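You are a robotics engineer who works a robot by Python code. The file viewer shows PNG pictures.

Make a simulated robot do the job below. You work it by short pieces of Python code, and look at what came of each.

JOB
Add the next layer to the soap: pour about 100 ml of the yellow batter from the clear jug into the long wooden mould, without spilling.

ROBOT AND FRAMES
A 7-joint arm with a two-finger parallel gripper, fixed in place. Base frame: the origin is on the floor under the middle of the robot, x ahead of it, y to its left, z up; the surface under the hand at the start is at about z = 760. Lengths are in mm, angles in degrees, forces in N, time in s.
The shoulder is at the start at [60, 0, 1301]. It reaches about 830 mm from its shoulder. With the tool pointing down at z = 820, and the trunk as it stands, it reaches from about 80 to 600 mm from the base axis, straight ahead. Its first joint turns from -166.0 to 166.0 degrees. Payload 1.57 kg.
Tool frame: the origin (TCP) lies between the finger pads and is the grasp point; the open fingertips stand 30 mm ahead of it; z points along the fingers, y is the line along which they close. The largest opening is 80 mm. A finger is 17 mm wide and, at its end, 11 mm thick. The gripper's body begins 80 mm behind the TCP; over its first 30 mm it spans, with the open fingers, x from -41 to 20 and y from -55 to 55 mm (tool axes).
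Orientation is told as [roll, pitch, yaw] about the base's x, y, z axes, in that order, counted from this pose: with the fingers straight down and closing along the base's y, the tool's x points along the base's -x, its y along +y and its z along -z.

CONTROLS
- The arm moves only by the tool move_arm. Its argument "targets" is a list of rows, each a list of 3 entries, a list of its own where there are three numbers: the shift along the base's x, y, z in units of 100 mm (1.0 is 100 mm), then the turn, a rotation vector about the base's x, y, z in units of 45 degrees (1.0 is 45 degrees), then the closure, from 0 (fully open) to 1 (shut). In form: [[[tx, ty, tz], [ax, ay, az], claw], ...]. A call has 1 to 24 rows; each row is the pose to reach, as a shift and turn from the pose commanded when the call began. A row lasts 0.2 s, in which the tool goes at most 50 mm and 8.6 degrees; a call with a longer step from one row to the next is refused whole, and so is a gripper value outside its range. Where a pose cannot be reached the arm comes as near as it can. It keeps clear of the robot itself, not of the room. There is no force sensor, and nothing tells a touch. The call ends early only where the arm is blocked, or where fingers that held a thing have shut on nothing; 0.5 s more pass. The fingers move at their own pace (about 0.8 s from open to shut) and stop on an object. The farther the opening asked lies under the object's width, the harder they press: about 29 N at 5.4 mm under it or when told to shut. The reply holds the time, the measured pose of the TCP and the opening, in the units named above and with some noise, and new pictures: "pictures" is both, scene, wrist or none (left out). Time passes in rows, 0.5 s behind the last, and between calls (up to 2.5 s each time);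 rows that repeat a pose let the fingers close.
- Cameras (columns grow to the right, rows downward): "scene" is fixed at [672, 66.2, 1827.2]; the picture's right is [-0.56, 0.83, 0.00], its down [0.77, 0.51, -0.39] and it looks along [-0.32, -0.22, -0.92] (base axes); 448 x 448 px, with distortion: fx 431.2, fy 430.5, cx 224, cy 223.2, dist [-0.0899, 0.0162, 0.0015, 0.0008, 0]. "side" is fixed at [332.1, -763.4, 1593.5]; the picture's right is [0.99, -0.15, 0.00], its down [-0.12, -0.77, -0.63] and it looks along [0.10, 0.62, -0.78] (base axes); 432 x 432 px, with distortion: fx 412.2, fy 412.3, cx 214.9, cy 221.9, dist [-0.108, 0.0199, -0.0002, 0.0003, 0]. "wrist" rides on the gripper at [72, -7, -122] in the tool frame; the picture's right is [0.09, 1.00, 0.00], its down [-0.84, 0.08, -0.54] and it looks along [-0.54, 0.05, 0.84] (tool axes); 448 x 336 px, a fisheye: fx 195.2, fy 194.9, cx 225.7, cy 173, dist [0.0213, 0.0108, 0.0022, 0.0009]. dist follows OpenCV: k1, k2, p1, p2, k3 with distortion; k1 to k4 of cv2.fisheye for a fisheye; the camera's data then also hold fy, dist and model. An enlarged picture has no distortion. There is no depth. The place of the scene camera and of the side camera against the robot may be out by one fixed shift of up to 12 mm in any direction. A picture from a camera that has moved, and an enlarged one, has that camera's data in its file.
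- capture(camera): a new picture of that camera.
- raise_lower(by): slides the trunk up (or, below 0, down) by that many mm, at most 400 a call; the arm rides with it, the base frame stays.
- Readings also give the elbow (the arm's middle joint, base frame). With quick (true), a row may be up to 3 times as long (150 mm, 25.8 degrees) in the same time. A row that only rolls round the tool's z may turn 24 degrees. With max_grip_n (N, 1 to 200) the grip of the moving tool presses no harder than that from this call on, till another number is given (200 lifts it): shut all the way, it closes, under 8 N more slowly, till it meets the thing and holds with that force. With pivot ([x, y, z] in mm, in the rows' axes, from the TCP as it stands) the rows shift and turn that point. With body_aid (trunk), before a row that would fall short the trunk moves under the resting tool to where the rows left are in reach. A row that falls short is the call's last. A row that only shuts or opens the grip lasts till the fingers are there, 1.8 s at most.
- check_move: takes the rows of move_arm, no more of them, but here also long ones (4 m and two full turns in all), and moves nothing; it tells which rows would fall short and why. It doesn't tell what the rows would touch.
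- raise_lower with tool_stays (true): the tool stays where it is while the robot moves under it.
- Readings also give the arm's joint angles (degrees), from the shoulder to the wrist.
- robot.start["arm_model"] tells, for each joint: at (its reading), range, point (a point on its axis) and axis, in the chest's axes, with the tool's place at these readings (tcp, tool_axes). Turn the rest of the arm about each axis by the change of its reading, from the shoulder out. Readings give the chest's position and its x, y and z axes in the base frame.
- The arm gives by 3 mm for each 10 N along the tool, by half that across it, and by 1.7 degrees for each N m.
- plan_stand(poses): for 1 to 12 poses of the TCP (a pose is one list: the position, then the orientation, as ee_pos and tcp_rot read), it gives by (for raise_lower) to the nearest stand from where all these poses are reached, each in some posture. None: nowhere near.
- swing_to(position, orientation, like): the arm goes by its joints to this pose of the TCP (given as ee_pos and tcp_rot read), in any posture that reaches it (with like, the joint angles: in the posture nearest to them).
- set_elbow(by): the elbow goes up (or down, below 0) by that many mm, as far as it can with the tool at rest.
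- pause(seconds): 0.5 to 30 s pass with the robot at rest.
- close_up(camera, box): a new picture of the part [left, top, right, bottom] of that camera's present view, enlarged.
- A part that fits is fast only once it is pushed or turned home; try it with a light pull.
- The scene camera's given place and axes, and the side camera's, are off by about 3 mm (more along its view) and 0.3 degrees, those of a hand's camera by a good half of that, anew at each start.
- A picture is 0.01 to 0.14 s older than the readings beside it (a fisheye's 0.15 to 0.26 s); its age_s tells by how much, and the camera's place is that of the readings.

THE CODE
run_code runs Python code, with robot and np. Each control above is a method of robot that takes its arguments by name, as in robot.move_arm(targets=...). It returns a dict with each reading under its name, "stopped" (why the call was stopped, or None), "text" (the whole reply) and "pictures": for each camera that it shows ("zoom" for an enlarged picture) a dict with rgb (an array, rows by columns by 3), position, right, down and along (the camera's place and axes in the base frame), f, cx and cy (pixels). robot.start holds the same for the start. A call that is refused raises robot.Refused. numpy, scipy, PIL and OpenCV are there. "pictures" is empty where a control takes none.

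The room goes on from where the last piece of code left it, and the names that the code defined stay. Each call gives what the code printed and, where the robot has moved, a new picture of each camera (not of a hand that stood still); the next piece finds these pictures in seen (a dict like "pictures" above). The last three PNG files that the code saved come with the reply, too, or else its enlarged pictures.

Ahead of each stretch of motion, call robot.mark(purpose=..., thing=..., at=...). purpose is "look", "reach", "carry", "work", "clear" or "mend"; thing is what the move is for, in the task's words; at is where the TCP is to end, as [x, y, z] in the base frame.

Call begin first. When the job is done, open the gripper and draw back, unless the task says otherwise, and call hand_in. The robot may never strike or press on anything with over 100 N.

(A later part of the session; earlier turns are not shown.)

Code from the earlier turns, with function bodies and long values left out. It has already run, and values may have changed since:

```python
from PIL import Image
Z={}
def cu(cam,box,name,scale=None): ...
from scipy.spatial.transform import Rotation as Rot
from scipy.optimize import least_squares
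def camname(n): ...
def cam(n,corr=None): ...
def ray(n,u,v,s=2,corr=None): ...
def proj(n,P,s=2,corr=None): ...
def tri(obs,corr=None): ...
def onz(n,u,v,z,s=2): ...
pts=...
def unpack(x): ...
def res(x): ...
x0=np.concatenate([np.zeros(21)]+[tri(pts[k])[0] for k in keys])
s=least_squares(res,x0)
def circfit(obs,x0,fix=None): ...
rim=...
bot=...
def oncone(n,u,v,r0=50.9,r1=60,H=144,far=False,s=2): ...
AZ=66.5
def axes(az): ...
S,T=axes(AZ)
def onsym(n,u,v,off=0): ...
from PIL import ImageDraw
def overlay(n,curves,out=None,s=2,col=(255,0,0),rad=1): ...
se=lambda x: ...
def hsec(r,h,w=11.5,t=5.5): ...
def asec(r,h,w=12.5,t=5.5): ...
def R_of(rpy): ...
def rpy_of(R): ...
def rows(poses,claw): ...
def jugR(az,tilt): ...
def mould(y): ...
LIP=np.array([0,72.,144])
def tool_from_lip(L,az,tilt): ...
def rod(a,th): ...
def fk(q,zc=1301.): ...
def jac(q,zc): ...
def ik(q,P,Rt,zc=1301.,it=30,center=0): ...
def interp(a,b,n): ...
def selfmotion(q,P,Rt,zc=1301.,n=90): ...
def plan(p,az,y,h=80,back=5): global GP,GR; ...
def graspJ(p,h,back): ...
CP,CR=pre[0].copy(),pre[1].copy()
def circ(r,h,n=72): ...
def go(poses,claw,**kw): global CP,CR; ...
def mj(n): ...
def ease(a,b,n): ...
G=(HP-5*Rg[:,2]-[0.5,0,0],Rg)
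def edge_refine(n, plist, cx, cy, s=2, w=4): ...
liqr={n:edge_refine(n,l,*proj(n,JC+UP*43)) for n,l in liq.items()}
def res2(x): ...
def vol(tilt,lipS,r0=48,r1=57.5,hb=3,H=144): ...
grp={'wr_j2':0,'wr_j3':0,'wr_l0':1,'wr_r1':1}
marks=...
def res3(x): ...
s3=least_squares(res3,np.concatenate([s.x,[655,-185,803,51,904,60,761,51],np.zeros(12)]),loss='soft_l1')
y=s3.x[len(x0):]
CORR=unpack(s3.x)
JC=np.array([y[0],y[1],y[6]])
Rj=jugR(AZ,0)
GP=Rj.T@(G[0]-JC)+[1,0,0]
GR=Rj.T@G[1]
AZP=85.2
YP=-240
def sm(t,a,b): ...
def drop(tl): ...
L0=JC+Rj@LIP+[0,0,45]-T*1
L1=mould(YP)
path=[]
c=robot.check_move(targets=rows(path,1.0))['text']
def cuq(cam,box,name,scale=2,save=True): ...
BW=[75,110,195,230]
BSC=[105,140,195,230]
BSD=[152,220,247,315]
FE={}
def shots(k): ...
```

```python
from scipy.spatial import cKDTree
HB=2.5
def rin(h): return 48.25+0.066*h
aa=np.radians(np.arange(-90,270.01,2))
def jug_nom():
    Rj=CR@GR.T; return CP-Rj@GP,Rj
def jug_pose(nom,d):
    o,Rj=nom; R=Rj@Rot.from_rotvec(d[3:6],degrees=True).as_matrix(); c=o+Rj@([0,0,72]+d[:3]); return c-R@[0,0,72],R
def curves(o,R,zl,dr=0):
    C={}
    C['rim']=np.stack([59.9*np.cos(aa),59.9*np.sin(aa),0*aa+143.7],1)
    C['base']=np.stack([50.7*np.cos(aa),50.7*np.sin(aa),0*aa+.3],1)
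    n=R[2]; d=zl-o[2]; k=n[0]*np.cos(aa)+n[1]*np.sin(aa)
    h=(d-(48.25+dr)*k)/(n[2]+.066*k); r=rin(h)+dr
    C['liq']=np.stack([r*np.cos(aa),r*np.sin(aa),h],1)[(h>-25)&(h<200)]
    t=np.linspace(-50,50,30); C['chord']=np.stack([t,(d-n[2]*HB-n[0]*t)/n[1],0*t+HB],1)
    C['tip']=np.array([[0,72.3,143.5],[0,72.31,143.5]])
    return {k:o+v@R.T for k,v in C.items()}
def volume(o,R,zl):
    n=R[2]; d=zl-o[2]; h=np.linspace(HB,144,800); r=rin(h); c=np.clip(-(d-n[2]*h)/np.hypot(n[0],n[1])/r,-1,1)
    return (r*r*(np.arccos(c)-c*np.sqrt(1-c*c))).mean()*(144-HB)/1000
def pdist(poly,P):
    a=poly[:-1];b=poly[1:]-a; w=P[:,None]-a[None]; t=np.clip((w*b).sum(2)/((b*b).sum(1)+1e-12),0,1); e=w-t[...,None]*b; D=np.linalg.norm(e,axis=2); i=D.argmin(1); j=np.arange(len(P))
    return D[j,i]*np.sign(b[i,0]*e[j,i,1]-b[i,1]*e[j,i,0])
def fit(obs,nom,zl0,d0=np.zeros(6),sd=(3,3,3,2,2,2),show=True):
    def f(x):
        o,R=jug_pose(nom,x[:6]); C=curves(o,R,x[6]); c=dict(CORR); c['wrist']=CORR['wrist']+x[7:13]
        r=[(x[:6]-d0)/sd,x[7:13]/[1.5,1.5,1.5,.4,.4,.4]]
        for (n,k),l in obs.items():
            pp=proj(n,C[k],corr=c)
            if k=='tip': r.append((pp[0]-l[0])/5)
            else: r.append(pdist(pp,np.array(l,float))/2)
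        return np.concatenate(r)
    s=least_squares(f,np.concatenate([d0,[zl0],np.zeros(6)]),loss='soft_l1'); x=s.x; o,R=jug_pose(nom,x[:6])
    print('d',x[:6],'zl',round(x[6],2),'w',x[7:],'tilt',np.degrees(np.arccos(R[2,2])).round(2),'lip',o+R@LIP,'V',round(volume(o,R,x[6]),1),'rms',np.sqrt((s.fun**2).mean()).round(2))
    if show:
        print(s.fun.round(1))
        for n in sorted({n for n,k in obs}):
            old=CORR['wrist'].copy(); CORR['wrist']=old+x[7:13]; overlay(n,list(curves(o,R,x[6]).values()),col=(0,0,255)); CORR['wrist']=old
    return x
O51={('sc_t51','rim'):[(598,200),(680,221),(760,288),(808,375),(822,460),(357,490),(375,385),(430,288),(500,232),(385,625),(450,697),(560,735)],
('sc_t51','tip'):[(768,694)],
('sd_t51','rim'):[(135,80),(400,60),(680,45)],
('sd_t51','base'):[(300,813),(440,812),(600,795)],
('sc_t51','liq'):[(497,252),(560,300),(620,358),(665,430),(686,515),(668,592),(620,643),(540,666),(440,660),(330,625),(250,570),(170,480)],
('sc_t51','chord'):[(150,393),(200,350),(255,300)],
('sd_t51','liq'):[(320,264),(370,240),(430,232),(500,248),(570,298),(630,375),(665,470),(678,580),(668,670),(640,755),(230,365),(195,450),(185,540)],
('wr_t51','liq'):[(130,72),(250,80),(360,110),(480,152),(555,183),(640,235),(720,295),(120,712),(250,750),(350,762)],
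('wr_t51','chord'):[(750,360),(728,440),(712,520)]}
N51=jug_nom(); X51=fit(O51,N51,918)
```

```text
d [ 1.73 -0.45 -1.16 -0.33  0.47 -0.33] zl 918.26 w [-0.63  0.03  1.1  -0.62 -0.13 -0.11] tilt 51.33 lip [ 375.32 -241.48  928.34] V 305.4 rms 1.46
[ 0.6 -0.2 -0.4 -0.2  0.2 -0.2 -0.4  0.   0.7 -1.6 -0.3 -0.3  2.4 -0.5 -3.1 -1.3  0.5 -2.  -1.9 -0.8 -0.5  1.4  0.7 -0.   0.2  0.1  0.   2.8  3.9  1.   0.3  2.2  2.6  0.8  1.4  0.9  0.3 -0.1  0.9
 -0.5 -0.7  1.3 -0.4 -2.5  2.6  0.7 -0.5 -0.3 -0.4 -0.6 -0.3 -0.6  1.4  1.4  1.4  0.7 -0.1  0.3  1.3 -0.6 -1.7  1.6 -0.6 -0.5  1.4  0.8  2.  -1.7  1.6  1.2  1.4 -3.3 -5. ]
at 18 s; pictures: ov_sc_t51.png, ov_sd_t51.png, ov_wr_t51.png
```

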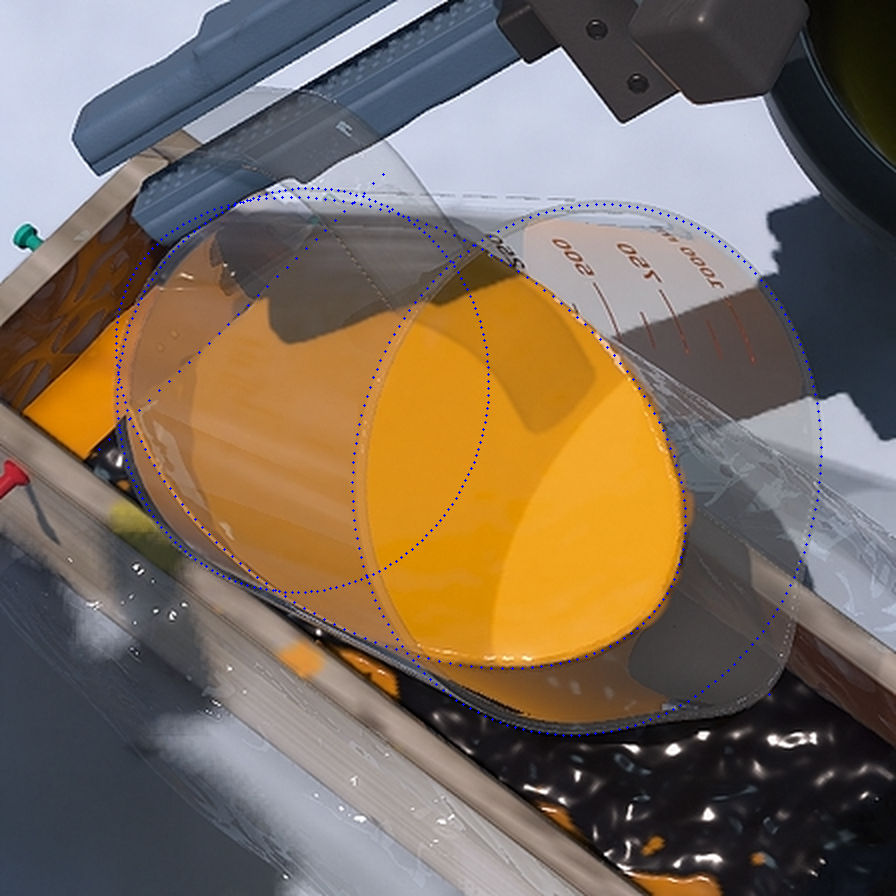

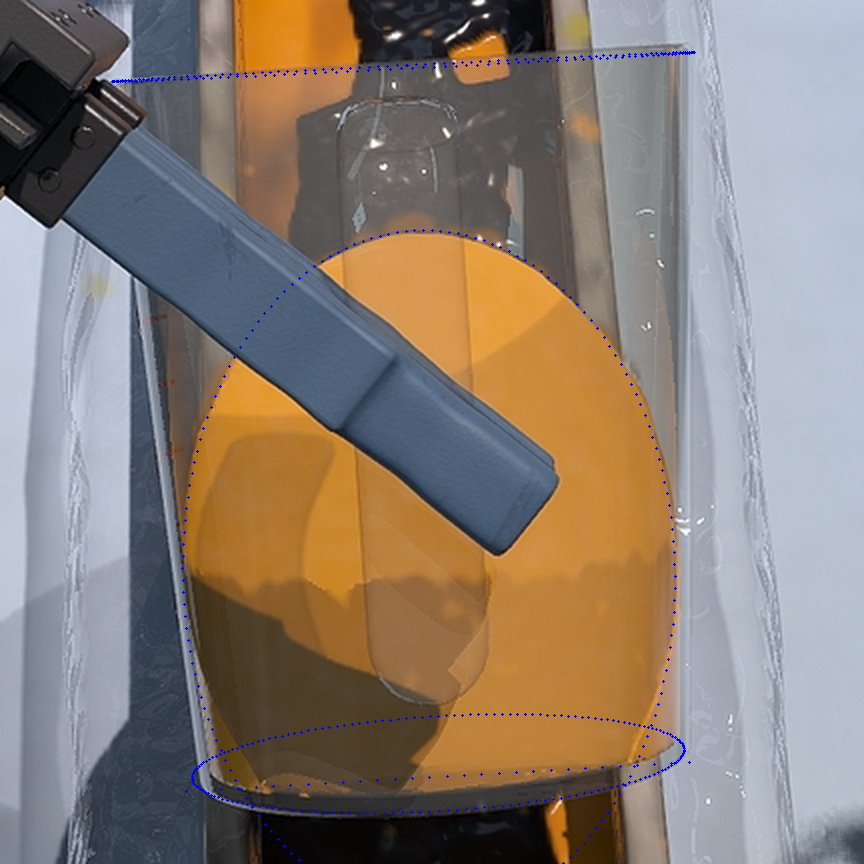

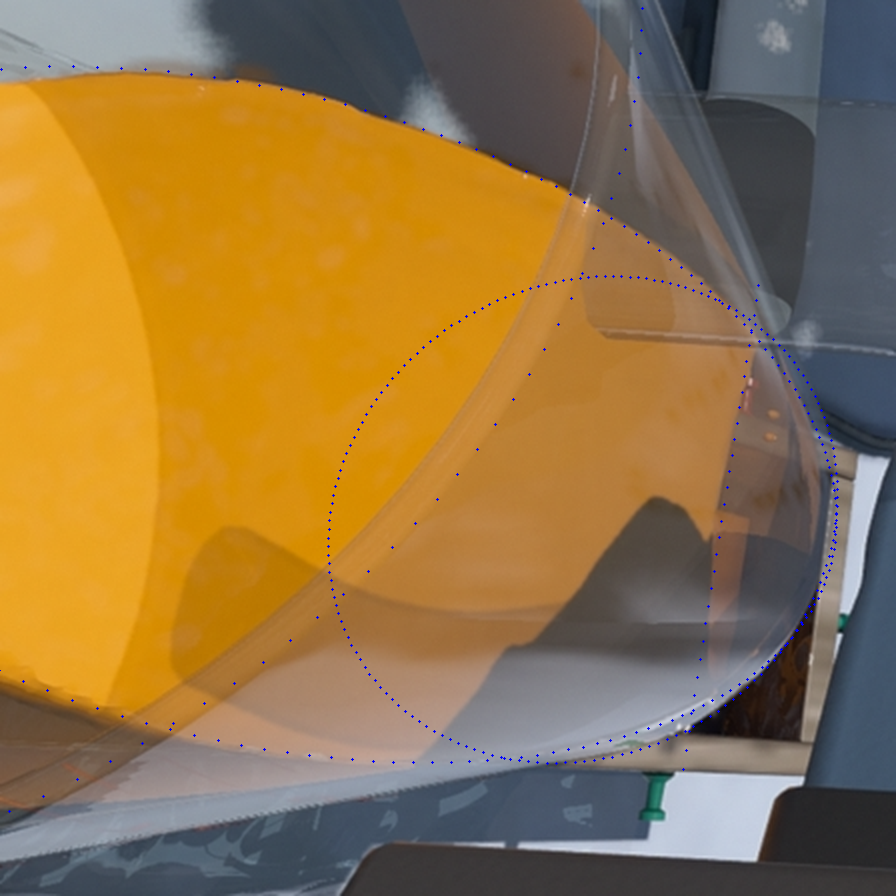

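```python
TL=51.
def pourpose(tl): 
    k=np.clip((tl-51)/5,0,1)
    return tool_from_lip([L1[0]-2.5*k,L1[1],855-2*k+drop(tl)],AZP,tl)
def tilt_to(tl,n,hold=0):
    global TL
    u=np.arange(1,n+1)/n; ps=[pourpose(TL+(tl-TL)*w) for w in (3*u**2-2*u**3)]; ps+=[ps[-1]]*hold
    robot.mark(purpose='work',thing='pour the yellow batter from the clear jug into the wooden mould',at=ps[-1][0].round(1).tolist())
    TL=tl; return go(ps,1.0)
r=tilt_to(60.7,14)
shots('a')
```

```text
20.7 [356.4, -372.0, 1021.5] [67.8, 22.7, -141.4] 10.0 [-23.2, 49.5, 115.7, 123.5, 22.7, -68.9, 38.1] [-1.1, 0.1, 1301.7] stopped: None | cmd [ 356.6  -373.52 1022.08] [  68.02   22.57 -141.24]
at 22 s; pictures: scene, wrist, side, wr_a.png, sc_a.png, sd_a.png
```

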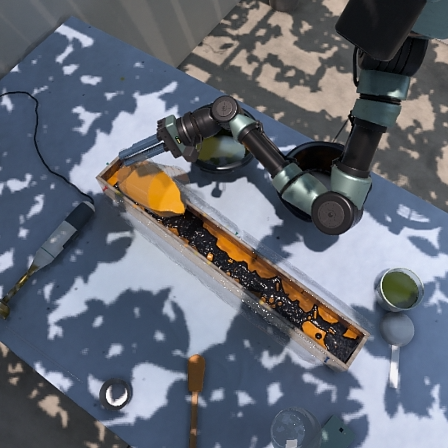

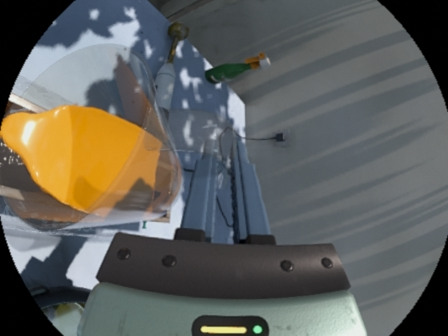

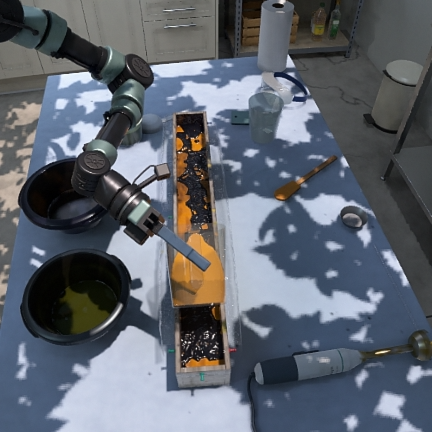

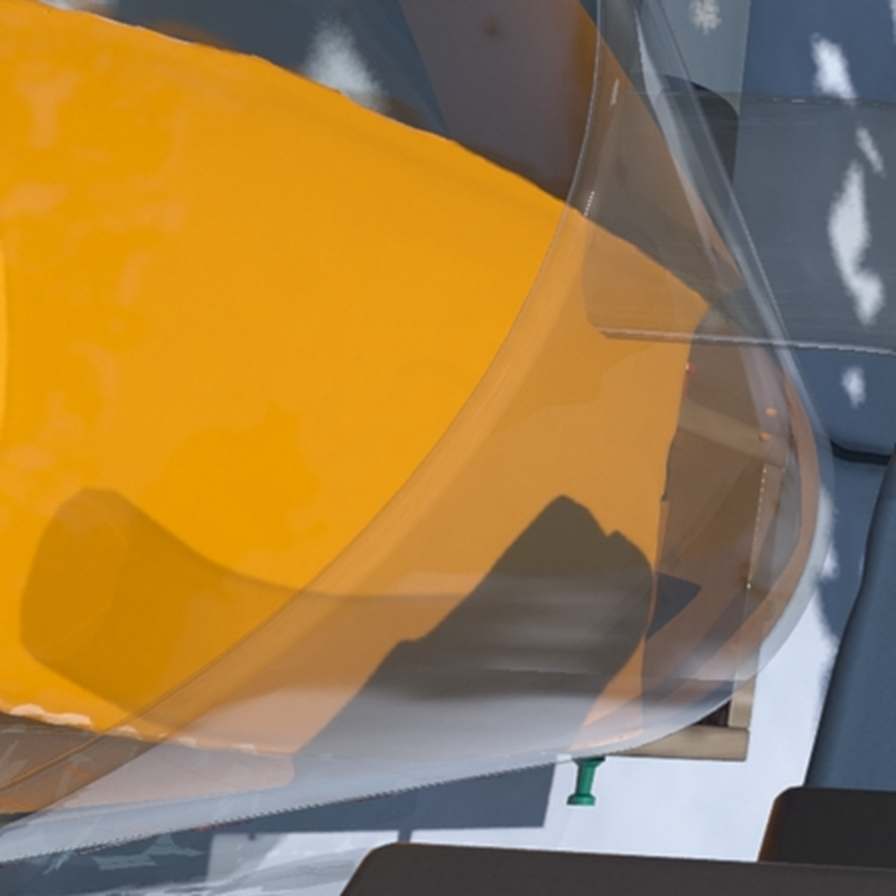

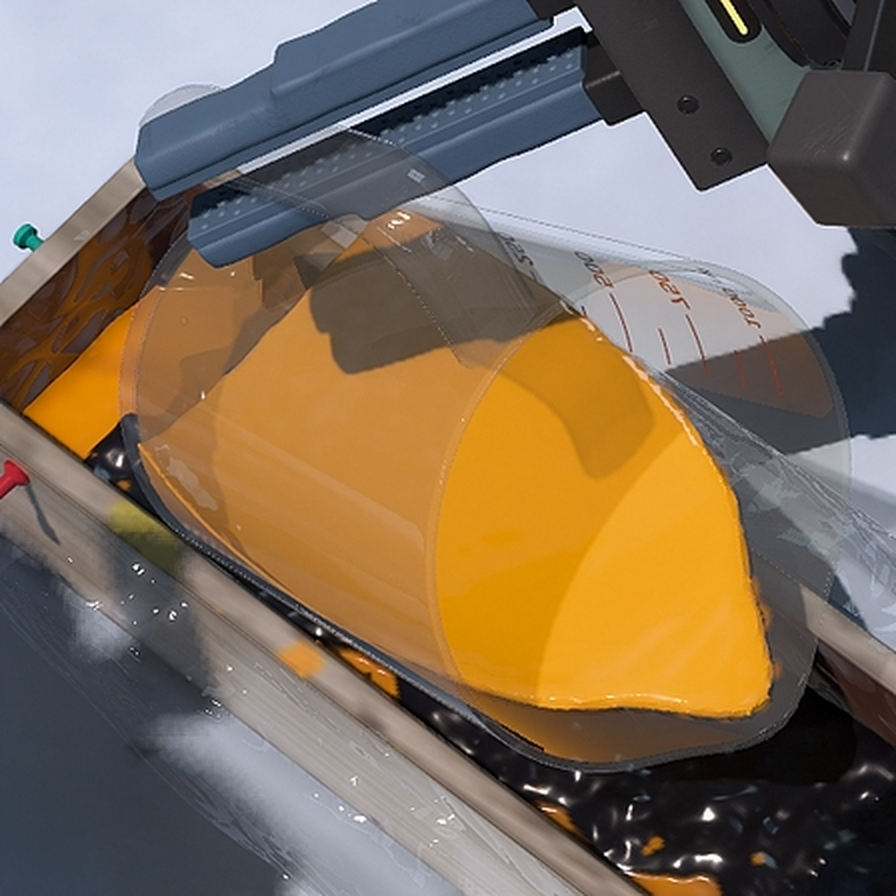

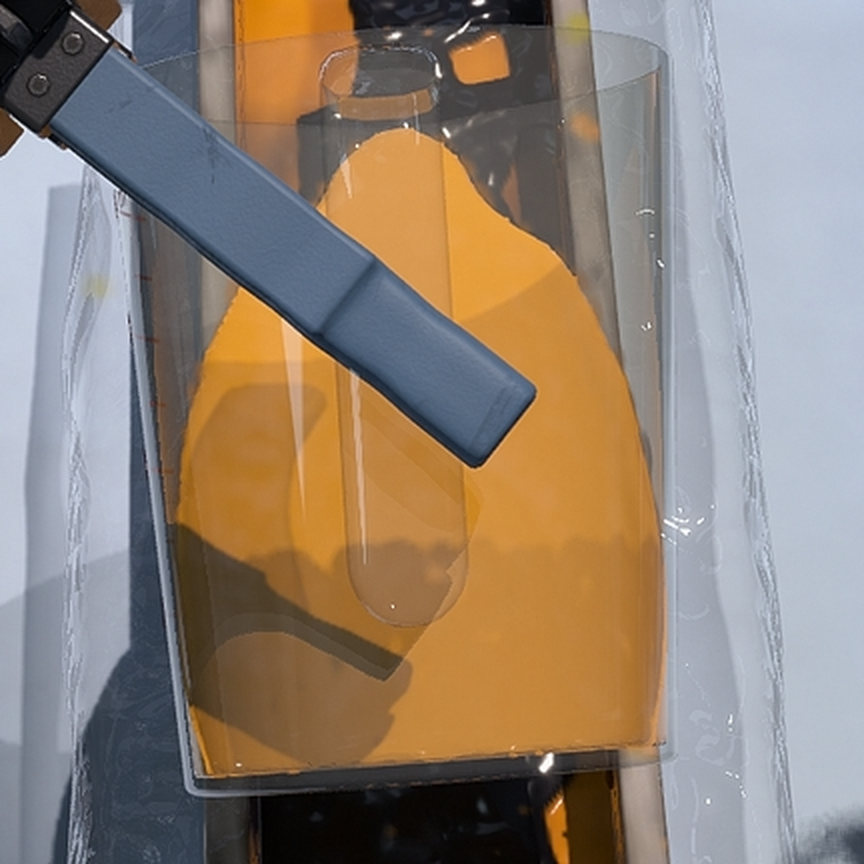

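```python
Oa={('sc_a','rim'):[(690,262),(770,294),(828,365),(850,450),(428,540),(445,450),(500,365),(580,292),(445,650),(500,730),(600,772)],
('sd_a','rim'):[(410,24),(250,42),(570,27),(600,93),(220,116)],
('sd_a','base'):[(300,797),(440,790),(600,770)],
('sc_a','liq'):[(500,255),(560,298),(630,355),(690,422),(440,665),(330,618),(250,563),(170,490)],
('sc_a','chord'):[(160,430),(215,385),(270,328),(330,262)],
('sd_a','liq'):[(578,280),(620,365),(652,470),(664,580),(660,700),(230,305),(195,385),(178,490)],
('sd_a','chord'):[(260,773),(440,762),(580,751)],
('wr_a','liq'):[(130,25),(260,57),(360,105),(460,145),(555,200),(640,250),(700,298),(250,750)],
('wr_a','chord'):[(686,370),(670,460),(658,550),(643,680)]}
Na=jug_nom(); Xa=fit(Oa,Na,908,d0=X51[:6],show=False)
shots('b')
cuq('scene',[160,190,210,240],'sc_lip')
```

```text
Traceback (most recent call last):
  File "code26", line 11, in <module>
    Na=jug_nom(); Xa=fit(Oa,Na,908,d0=X51[:6],show=False)
                     ~~~^^^^^^^^^^^^^^^^^^^^^^^^^^^^^^^^^
  File "code24", line 35, in fit
    s=least_squares(f,np.concatenate([d0,[zl0],np.zeros(6)]),loss='soft_l1'); x=s.x; o,R=jug_pose(nom,x[:6])
  File "code24", line 33, in f
    else: r.append(pdist(pp,np.array(l,float))/2)
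                   ~~~~~^^^^^^^^^^^^^^^^^^^^^^
  File "code24", line 24, in pdist
    a=poly[:-1];b=poly[1:]-a; w=P[:,None]-a[None]; t=np.clip((w*b).sum(2)/((b*b).sum(1)+1e-12),0,1); e=w-t[...,None]*b; D=np.linalg.norm(e,axis=2); i=D.argmin(1); j=np.arange(len(P))
                                                                                                                                                      ~~~~~~~~^^^
ValueError: attempt to get argmin of an empty sequence
at 22 s; pictures: none, as the robot has not moved
```

```python
def curves(o,R,zl,dr=0):
    C={}
    C['rim']=np.stack([59.6*np.cos(aa),59.6*np.sin(aa),0*aa+143.7],1)
    C['base']=np.stack([50.*np.cos(aa),50.*np.sin(aa),0*aa+.3],1)
    n=R[2]; d=zl-o[2]; k=n[0]*np.cos(aa)+n[1]*np.sin(aa)
    h=(d-(48.25+dr)*k)/(n[2]+.066*k); r=rin(h)+dr; h=np.clip(h,-25,170)
    C['liq']=np.stack([r*np.cos(aa),r*np.sin(aa),h],1)
    t=np.linspace(-50,50,30); C['chord']=np.stack([t,(d-n[2]*HB-n[0]*t)/n[1],0*t+HB],1)
    C['liq']=C['liq'][h>-25] if (h>-25).sum()>3 else C['liq']
    C['tip']=np.array([[0,72.3,143.5],[0,72.31,143.5]])
    return {k:o+v@R.T for k,v in C.items()}
def fit(obs,nom,zl0,d0=np.zeros(6),sd=(3,3,3,2,2,2),show=True):
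    def f(x):
        o,R=jug_pose(nom,x[:6]); C=curves(o,R,x[6]+zl0); c=dict(CORR); c['wrist']=CORR['wrist']+x[7:13]
        r=[(x[:6]-d0)/sd,x[7:13]/[1.5,1.5,1.5,.4,.4,.4]]
        for (n,k),l in obs.items():
            pp=proj(n,C[k],corr=c)
            if k=='tip': r.append((pp[0]-l[0])/5)
            else: r.append(pdist(pp,np.array(l,float))/2)
        return np.concatenate(r)
    s=least_squares(f,np.concatenate([d0,[0.5],np.zeros(6)]),loss='soft_l1'); x=s.x.copy(); x[6]+=zl0; o,R=jug_pose(nom,x[:6])
    print('d',x[:6],'zl',round(x[6],2),'w',x[7:],'tilt',np.degrees(np.arccos(R[2,2])).round(2),'lip',o+R@LIP,'V',round(volume(o,R,x[6]),1),'rms',np.sqrt((s.fun**2).mean()).round(2))
    if show:
        print(s.fun.round(1))
        for n in sorted({n for n,k in obs}):
            old=CORR['wrist'].copy(); CORR['wrist']=old+x[7:13]; overlay(n,list(curves(o,R,x[6]).values()),col=(0,0,255)); CORR['wrist']=old
    return x
X51=fit(O51,N51,918,show=False)
Na=jug_nom(); Xa=fit(Oa,Na,910,d0=X51[:6],show=False)
shots('b')
cuq('scene',[160,190,210,240],'sc_lip')
```

```text
d [ 1.75 -0.38 -1.17 -0.19  0.43 -0.39] zl 918.25 w [-0.61  0.02  1.05 -0.63 -0.13 -0.1 ] tilt 51.19 lip [ 375.38 -241.42  928.52] V 306.3 rms 1.47
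d [ 1.54 -1.21 -0.89 -0.3  -0.29 -0.4 ] zl 914.13 w [ 0.3  -0.42  0.17 -0.53 -0.03  0.45] tilt 61.0 lip [ 371.75 -241.64  905.27] V 317.6 rms 1.87
at 26 s; pictures: sc_b.png, sd_b.png, sc_lip.png
```

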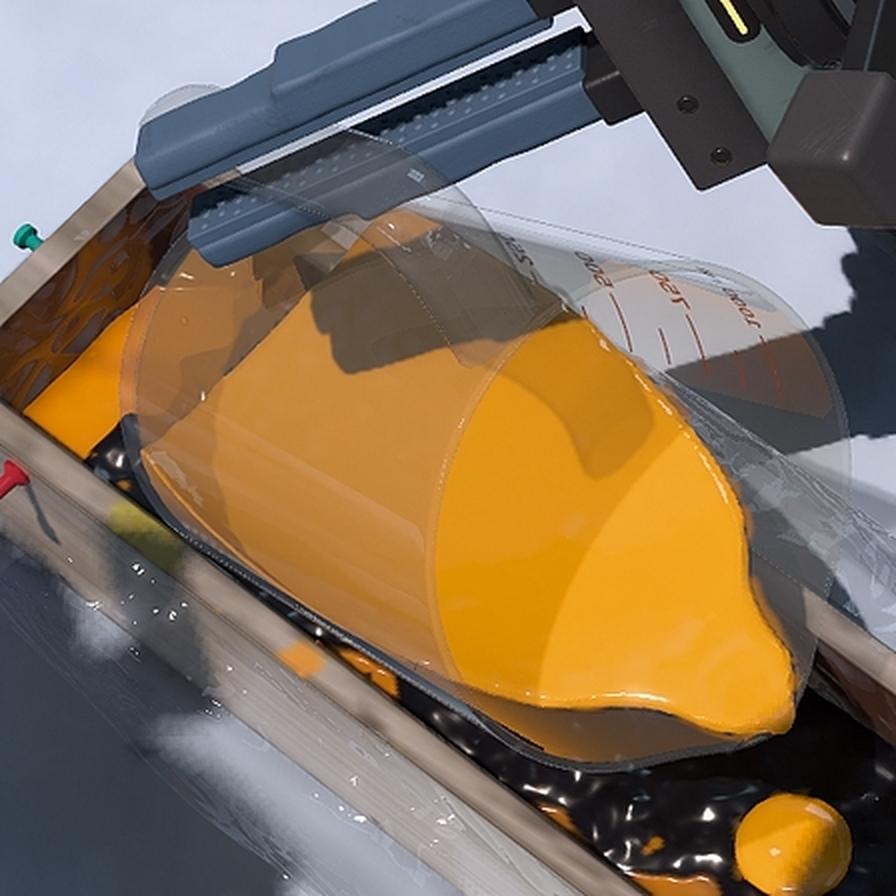

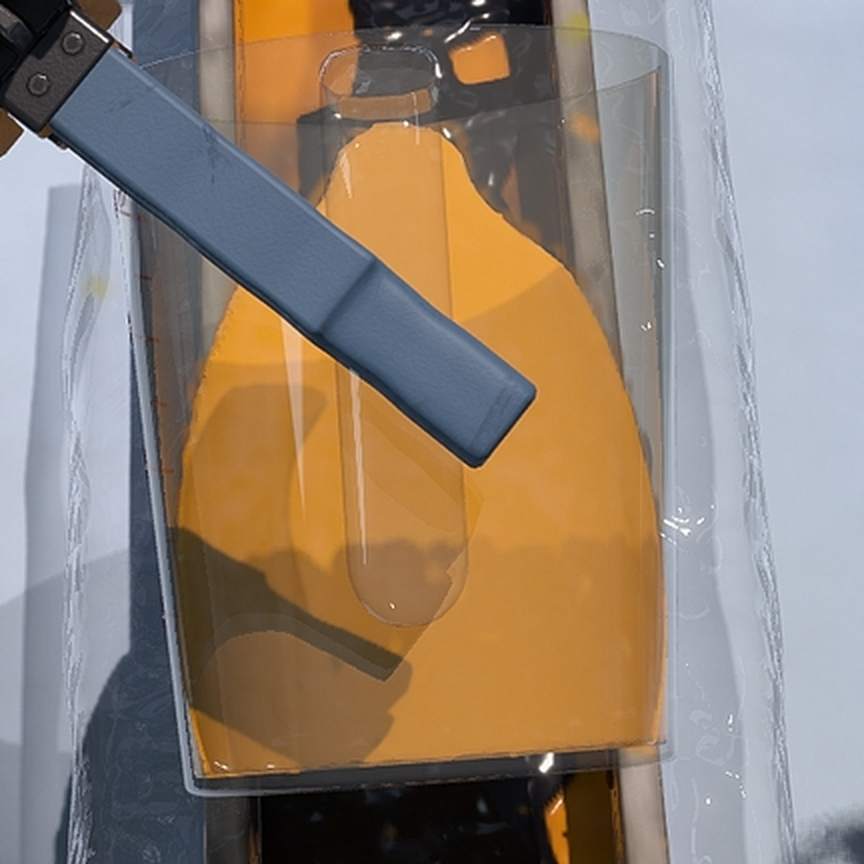

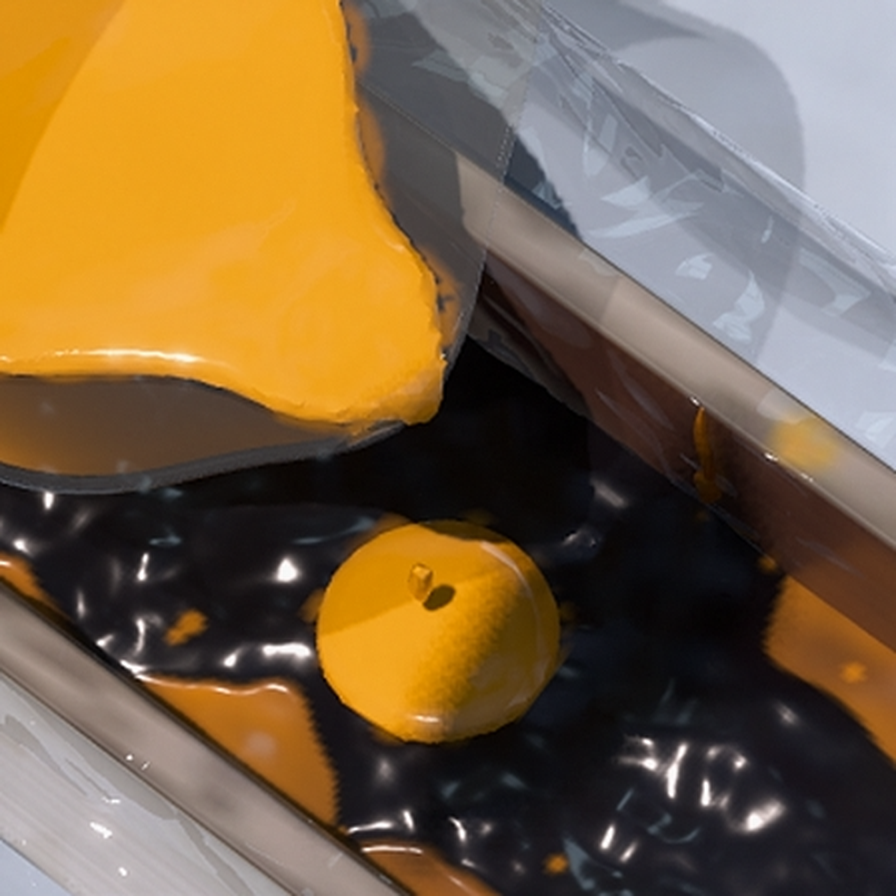

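```python
from scipy.ndimage import map_coordinates,gaussian_filter
# wrist camera in the jug frame: from the two fits
def cam_in_jug(n,nom,x):
    c=dict(CORR); c['wrist']=CORR['wrist']+x[7:13]; oc,Rc,*_=cam(n,c); o,R=jug_pose(nom,x[:6]); return R.T@(oc-o),R.T@Rc
c1=cam_in_jug('wr_t51',N51,X51); c2=cam_in_jug('wr_a',Na,Xa); print(c1[0],c2[0],Rot.from_matrix(c1[1].T@c2[1]).as_rotvec(degrees=True))
def wproj(P,cj,n,s=2):
    p=Z[n]; q=(P-cj[0])@cj[1]; return np.stack([(q[:,0]/q[:,2]*p['f']+p['cx'])*s,(q[:,1]/q[:,2]*p['f']+p['cy'])*s],1)
def ring(r,h): return np.stack([r*np.cos(aa),r*np.sin(aa),0*aa+h],1)
l1pts=edge_refine('wr_l1',[(155,520),(185,385),(250,290),(330,228),(420,190),(510,179),(570,184),(700,240),(765,325),(792,440),(765,575),(660,703),(540,760),(410,775),(290,738),(190,650)],474,478)
def f(x):
    cj=(c1[0]+x[:3],c1[1]@Rot.from_rotvec(x[3:6],degrees=True).as_matrix())
    lq=ring(51.05,42.5); lq[:,2]+=lq[:,0]*x[6]/57+lq[:,1]*x[7]/57
    return np.concatenate([x[:3]/2,x[3:6]/.7,x[6:8]/.7,
      pdist(wproj(lq,cj,'wr_l1'),np.array(l1pts))/1,
      pdist(wproj(ring(57.8,143.7),cj,'wr_l1'),np.array([(596,10),(594,80),(575,185),(530,285),(430,455),(320,575),(215,668)],float))/3,
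      pdist(wproj(ring(50.6,1),cj,'wr_l1'),np.array([(832,500),(810,610),(740,700),(650,752)],float))/3])
sx=least_squares(f,np.zeros(8)); print(sx.x,sx.fun.round(1))
CJ=(c1[0]+sx.x[:3],c1[1]@Rot.from_rotvec(sx.x[3:6],degrees=True).as_matrix())
def gauge(n,show=False):
    im=Z[n]['rgb'].astype(float); y=gaussian_filter(im[:,:,0]+.5*im[:,:,1]-im[:,:,2],.8)
    def edge(P,ss):
        uv=wproj(P,CJ,n); ok=(uv.min(1)>2)&(uv.max(1)<892); v=map_coordinates(y,[uv[:,1]/2-.5,uv[:,0]/2-.5],order=1,mode='nearest')
        gr=np.gradient(v)*ok*(np.roll(v,-12)>170); i=gr.argmax(); return (ss[i],uv[i],gr[i])
    prof=[];dots=[]
    ss=np.arange(-42,30,.1); ch=[edge(np.stack([0*ss+t,ss,0*ss+HB],1),ss) for t in np.arange(4,26,3)]
    prof.append((HB,np.median([c[0] for c in ch]))); dots+=[c[1] for c in ch]
    for h in np.arange(10,125,5.):
        r=rin(h); ss=np.arange(-.7*r,.95*r,.1); e=edge(np.stack([np.sqrt(r*r-ss*ss),ss,0*ss+h],1),ss)
        if e[2]>3 and e[1].min()>8 and abs(e[0]-prof[-1][1]-.5*(h-prof[-1][0]))<5: prof.append((h,e[0])); dots.append(e[1])
    prof=np.array(prof); k=np.polyfit(prof[:,0],prof[:,1],1); h=np.linspace(HB,144,600); r=rin(h)
    c=np.clip(np.polyval(k,h)/r,-1,1); V=(r*r*(np.arccos(c)-c*np.sqrt(1-c*c))).mean()*(144-HB)/1000
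    print(n,'V',round(V,1),'surface angle',np.degrees(np.arctan(1/k[0])).round(2),'chord',prof[0,1].round(2),'hmax',prof[-1,0],'res',(prof[:,1]-np.polyval(k,prof[:,0])).round(1))
    if show:
        I=Image.fromarray(Z[n]['rgb']).resize((896,896),Image.LANCZOS); d=ImageDraw.Draw(I)
        for u,v in dots: d.ellipse([u-2,v-2,u+2,v+2],fill=(0,0,255))
        I.save('g_'+n+'.png')
    return V
for n in ('wr_t51','wr_a','wr_b'): gauge(n,True)
```

```text
[-44.5  -93.46 217.16] [-43.64 -93.93 218.67] [-0.78 -0.11  0.72]
[ 0.99 -1.1  -1.3   0.11 -0.29  0.48  0.38  0.38] [ 0.5 -0.6 -0.7  0.2 -0.4  0.7  0.5  0.5  0.3 -0.1 -0.3  0.1  0.3 -0.1 -0.9  1.8 -1.  -0.7  0.6  1.  -0.5  0.5 -1.2  0.5 -0.2  0.2  1.  -1.3 -0.1 -0.5  0.6 -0.8  0.4  0.  -0.7]
wr_t51 V 54.4 surface angle 42.4 chord 6.05 hmax 10.0 res [ 0. -0.]
wr_a V 324.2 surface angle 61.41 chord -16.05 hmax 95.0 res [ 0.5  3.1 -2.1 -1.5 -1.7  0.1  0.3 -0.6 -0.7 -0.7  0.9  1.   1.3]
wr_b V 322.3 surface angle 61.4 chord -15.4 hmax 90.0 res [ 1.   3.  -2.2 -1.5 -1.3 -0.6 -0.3 -0.1  0.3  0.3  0.1  0.3  0.6  0.4]
at 26 s; pictures: g_wr_t51.png, g_wr_a.png, g_wr_b.png
```

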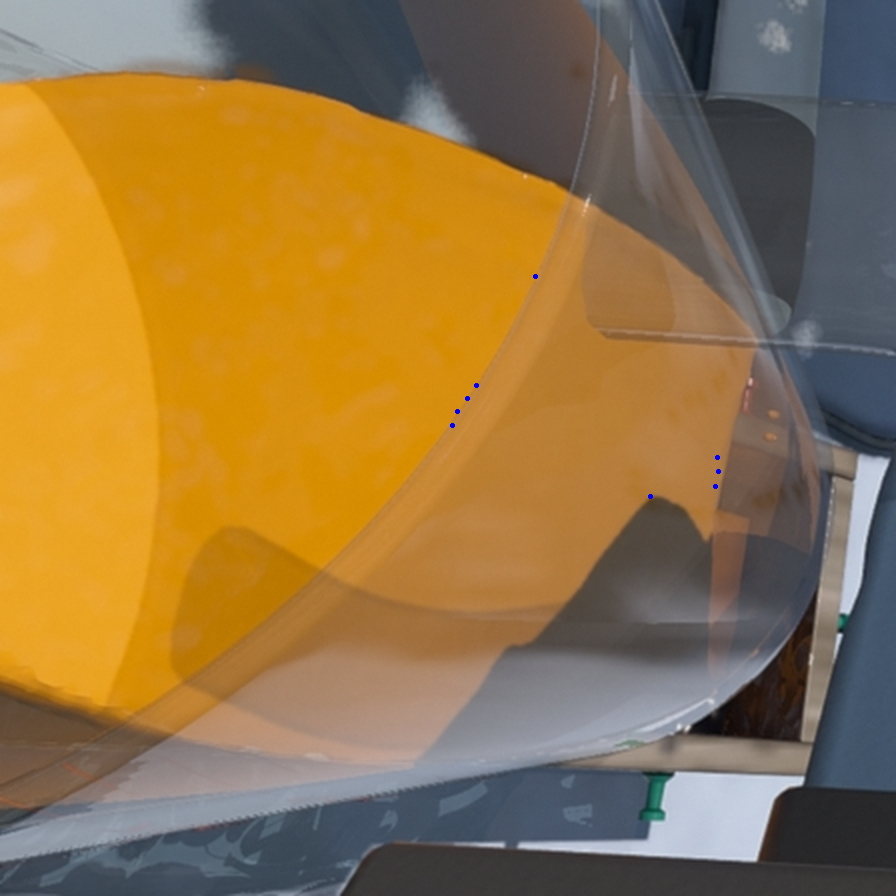

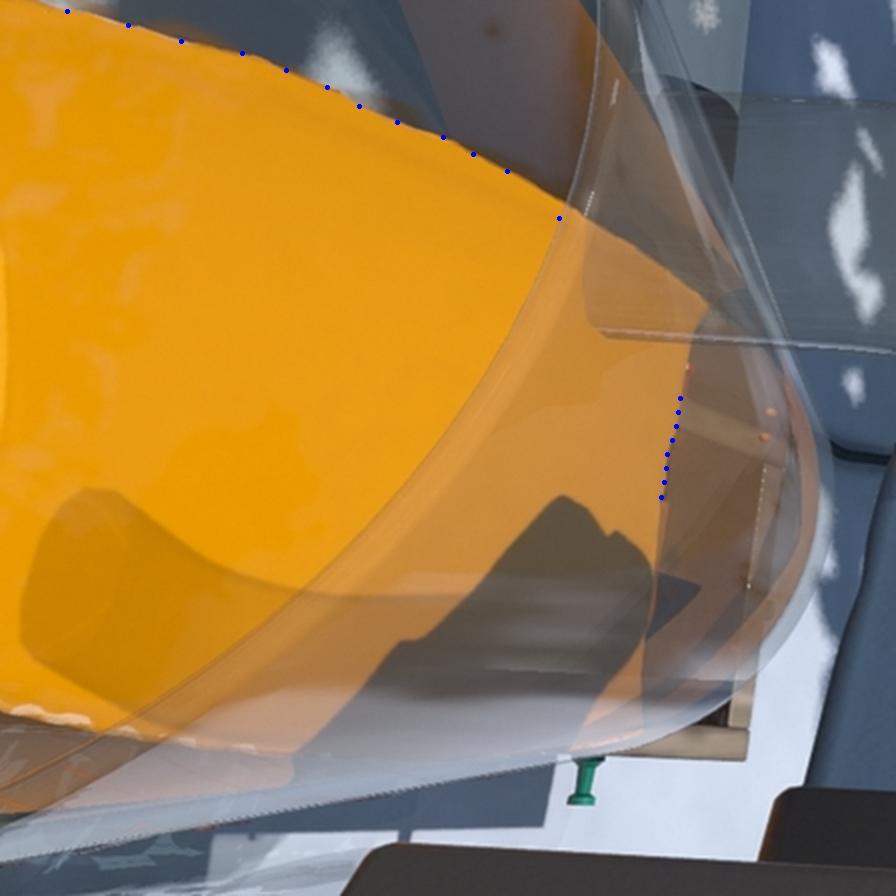

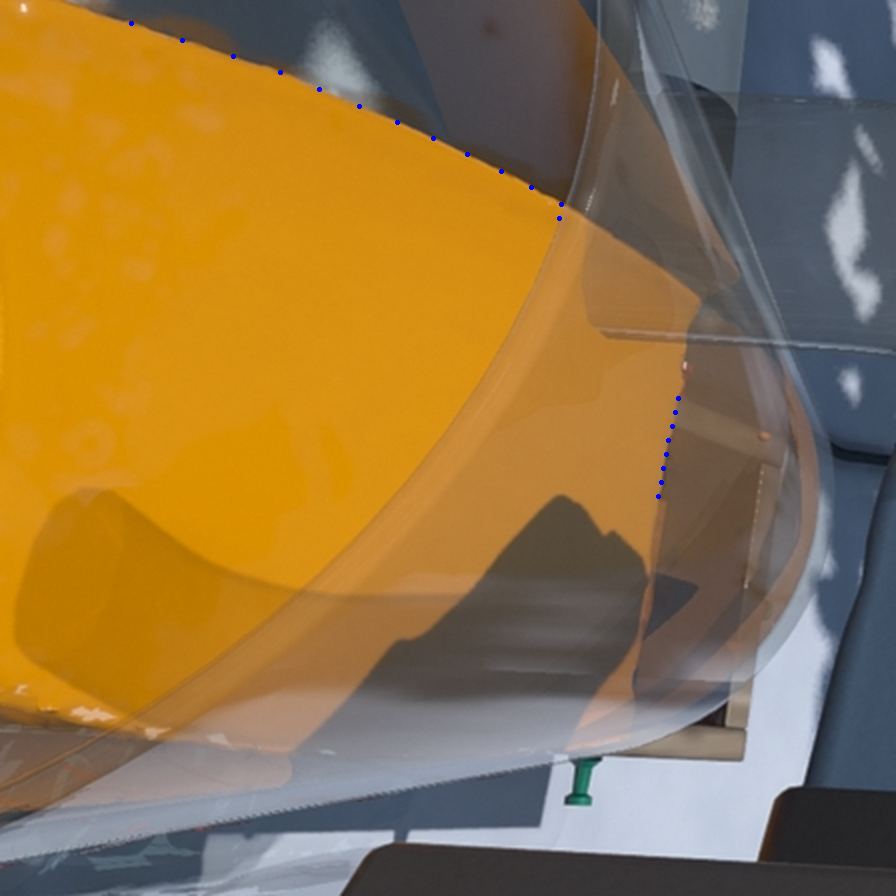

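```python
def gauge(n,show=False):
    im=Z[n]['rgb'].astype(float); y=gaussian_filter(im[:,:,0]+.5*im[:,:,1]-.45*im[:,:,2],.8)
    def edge(P,ss):
        uv=wproj(P,CJ,n); ok=(uv.min(1)>2)&(uv.max(1)<892); v=map_coordinates(y,[uv[:,1]/2-.5,uv[:,0]/2-.5],order=1,mode='nearest')
        top=np.percentile(y[200:240,290:305],50); v=np.minimum(v,top+10)
        gr=np.gradient(v)*ok*(np.roll(v,-12)>.85*top); i=gr.argmax(); return (ss[i],uv[i],gr[i])
    ss=np.arange(-42,30,.1); ch=[edge(np.stack([0*ss+t,ss,0*ss+HB],1),ss) for t in np.arange(6,28,3)]
    prof=[(HB,np.median([c[0] for c in ch]))]*3; dots=[c[1] for c in ch]
    for h in np.arange(10,125,5.):
        r=rin(h); ss=np.arange(-.7*r,.95*r,.1); e=edge(np.stack([np.sqrt(r*r-ss*ss),ss,0*ss+h],1),ss)
        if e[2]>2 and e[1].min()>8: prof.append((h,e[0])); dots.append(e[1])
    prof=np.array(prof); k=least_squares(lambda k:np.polyval(k,prof[:,0])-prof[:,1],[.55,-10],loss='soft_l1').x; h=np.linspace(HB,144,600); r=rin(h)
    c=np.clip(np.polyval(k,h)/r,-1,1); V=(r*r*(np.arccos(c)-c*np.sqrt(1-c*c))).mean()*(144-HB)/1000
    print(n,'V',round(V,1),'surface angle',np.degrees(np.arctan(1/k[0])).round(2),'chord',prof[0,1].round(2),'hmax',prof[-1,0],'res',(prof[2:,1]-np.polyval(k,prof[2:,0])).round(1))
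    if show:
        I=Image.fromarray(Z[n]['rgb']).resize((896,896),Image.LANCZOS); d=ImageDraw.Draw(I)
        for u,v in dots: d.ellipse([u-2,v-2,u+2,v+2],fill=(0,0,255))
        I.save('g_'+n+'.png')
    return V
for n in ('wr_t51','wr_a','wr_b'): gauge(n)
print(onz('sc_lip',438,635,810),mould(-240))
```

```text
wr_t51 V 319.8 surface angle 53.01 chord -28.05 hmax 90.0 res [-0.5 27.2 21.1 15.2 14.8  8.3 -4.9 -4.4 -2.1 -2.  -1.1 -0.5 -0.9 -0.8 -0.3  1.6  2.4  3.6]
wr_a V 325.2 surface angle 61.8 chord -16.25 hmax 95.0 res [-0.1 17.2 12.4 14.1  8.4 -2.4 -2.6 -2.6 -2.2 -1.5 -1.7  0.1  0.4 -0.2 -0.5 -0.5  1.1  1.2  1.4]
wr_b V 320.2 surface angle 62.01 chord -15.65 hmax 90.0 res [-0.2 16.5 11.7 13.4  7.7 -3.2 -2.7 -2.  -1.7 -1.  -0.6 -0.3  0.   0.3  0.1  0.4  0.7  0.6]
[ 369.35 -251.52  810.  ] [ 372.7 -240. ]
at 26 s; pictures: none, as the robot has not moved
```

```python
def gauge(n,tl,show=False):
    im=Z[n]['rgb'].astype(float); y=gaussian_filter(im[:,:,0]+.5*im[:,:,1]-.3*im[:,:,2],.8); top=np.percentile(y[200:240,270:285],50)
    def edge(P,ss):
        uv=wproj(P,CJ,n); ok=(uv.min(1)>2)&(uv.max(1)<892); v=map_coordinates(y,[uv[:,1]/2-.5,uv[:,0]/2-.5],order=1,mode='nearest')
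        gr=np.gradient(v)*ok; i=gr.argmax(); return (ss[i],uv[i],gr[i])
    ss=np.arange(-35,12,.1); ch=[edge(np.stack([0*ss+t,ss,0*ss+HB],1),ss) for t in np.arange(8,28,3)]
    c0=np.median([c[0] for c in ch]); prof=[(HB,c0)]*3; dots=[c[1] for c in ch]
    for h in np.arange(10,96,5.):
        r=rin(h); m=c0+(h-HB)/np.tan(np.radians(tl+1)); ss=np.arange(m-7,min(m+7,.97*r),.1); e=edge(np.stack([np.sqrt(r*r-ss*ss),ss,0*ss+h],1),ss)
        if e[2]>1 and e[1].min()>8: prof.append((h,e[0])); dots.append(e[1])
    prof=np.array(prof); k=least_squares(lambda k:np.polyval(k,prof[:,0])-prof[:,1],[.55,-10],loss='soft_l1',f_scale=2).x; h=np.linspace(HB,144,600); r=rin(h)
    c=np.clip(np.polyval(k,h)/r,-1,1); V=(r*r*(np.arccos(c)-c*np.sqrt(1-c*c))).mean()*(144-HB)/1000
    print(n,'V',round(V,1),'surface angle',np.degrees(np.arctan(1/k[0])).round(2),'chord',prof[0,1].round(2),'hmax',prof[-1,0],'res',(prof[2:,1]-np.polyval(k,prof[2:,0])).round(1))
    if show:
        I=Image.fromarray(Z[n]['rgb']).resize((896,896),Image.LANCZOS); d=ImageDraw.Draw(I)
        for u,v in dots: d.ellipse([u-2,v-2,u+2,v+2],fill=(0,0,255))
        I.save('g_'+n+'.png')
    return V
gauge('wr_t51',51);V0=gauge('wr_a',60.7);gauge('wr_b',60.7)
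YL=YP
def pourpose(tl,y,dz=0):
    m=mould(y); return tool_from_lip([m[0]-2.5+2.5*np.clip((y+240)/30,0,1),y,853+dz+drop(tl)],AZP,tl)
def stretch(tl,y,n,nt):
    global TL,YL
    ps=[]
    for i in range(1,n+1):
        u=min(i/nt,1); ps.append(pourpose(TL+(tl-TL)*(3*u*u-2*u**3),YL+(y-YL)*i/n))
    robot.mark(purpose='work',thing='pour the yellow batter from the clear jug into the wooden mould',at=ps[-1][0].round(1).tolist())
    TL,YL=tl,y; return go(ps,1.0)
c=robot.check_move(targets=rows([pourpose(66,-200),pourpose(67,-150),pourpose(68,-100),pourpose(50,-100),pourpose(30,-100,20)],1.0))['text'];print(c)
if 'every row' in c:
    r=stretch(65.5,-180,24,10)
    cuq('wrist',BW,'wr_c',save=False); V=gauge('wr_c',TL,True); print('poured',V0-V)
    if V0-V>92: stretch(52,YL,7,7)
    elif V0-V<70:
        r=stretch(65.5,-140,18,1)
        cuq('wrist',BW,'wr_d',save=False); V=gauge('wr_d',TL,True); print('poured',V0-V)
        if V0-V>92: stretch(52,YL,7,7)
    cuq('scene',[125,155,245,275],'sc_d')
```

```text
wr_t51 V 333.9 surface angle 50.69 chord -27.9 hmax 95.0 res [ 4.5 -2.9 -2.9 -3.3 -2.8  0.1 -2.  -0.  -0.   0.3  0.5 -0.2 -0.4 -0.2  1.4  2.   3.1 -3.2]
wr_a V 336.2 surface angle 59.55 chord -16.3 hmax 95.0 res [ 3.9 -3.4 -2.3 -2.9 -1.4  0.3 -0.1 -0.5 -0.4  0.  -0.4  1.2  1.2 -5.8 -0.1 -0.4  0.8  0.8  0.6]
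wr_b V 327.6 surface angle 59.88 chord -15.6 hmax 90.0 res [ 3.4 -3.3 -4.1 -1.5 -0.6 -1.1 -0.8 -0.4 -0.2  0.3  0.4  0.5  0.5  0.5  0.1  0.1  0.2 -0.2]
every row is in reach
34.1 [365.6, -305.4, 1022.4] [71.4, 19.4, -140.1] 10.0 [-41.2, 56.7, 128.4, 131.1, 29.8, -59.8, 28.6] [-1.1, 0.2, 1301.7] stopped: None | cmd [ 365.02 -303.3  1021.35] [  71.7    19.22 -139.92]
wr_c V 299.8 surface angle 65.16 chord -5.6 hmax 90.0 res [ 3.9 -3.  -2.  -0.4 -1.  -0.6 -0.3 -0.3 -1.  -0.7 -0.4  0.1 -0.3 -0.4  0.8  0.5  0.9  0.8]
poured 36.352994241126794
38.3 [368.0, -262.4, 1021.3] [71.4, 19.4, -140.1] 10.0 [-49.5, 62.4, 133.7, 134.9, 32.8, -55.5, 25.0] [-1.1, 0.2, 1301.7] stopped: None | cmd [ 368.39 -263.3  1021.35] [  71.7    19.22 -139.92]
wr_d V 283.0 surface angle 65.34 chord -5.1 hmax 95.0 res [ 2.7 -3.2 -1.5 -1.2 -1.3 -0.6 -0.8 -0.7  0.4  0.3  0.4  0.4 -0.1  0.3  0.1 -0.3 -0.2  0.4  0.5]
poured 53.22189051043273
at 39 s; pictures: scene, wrist, side, g_wr_c.png, g_wr_d.png, sc_d.png
```

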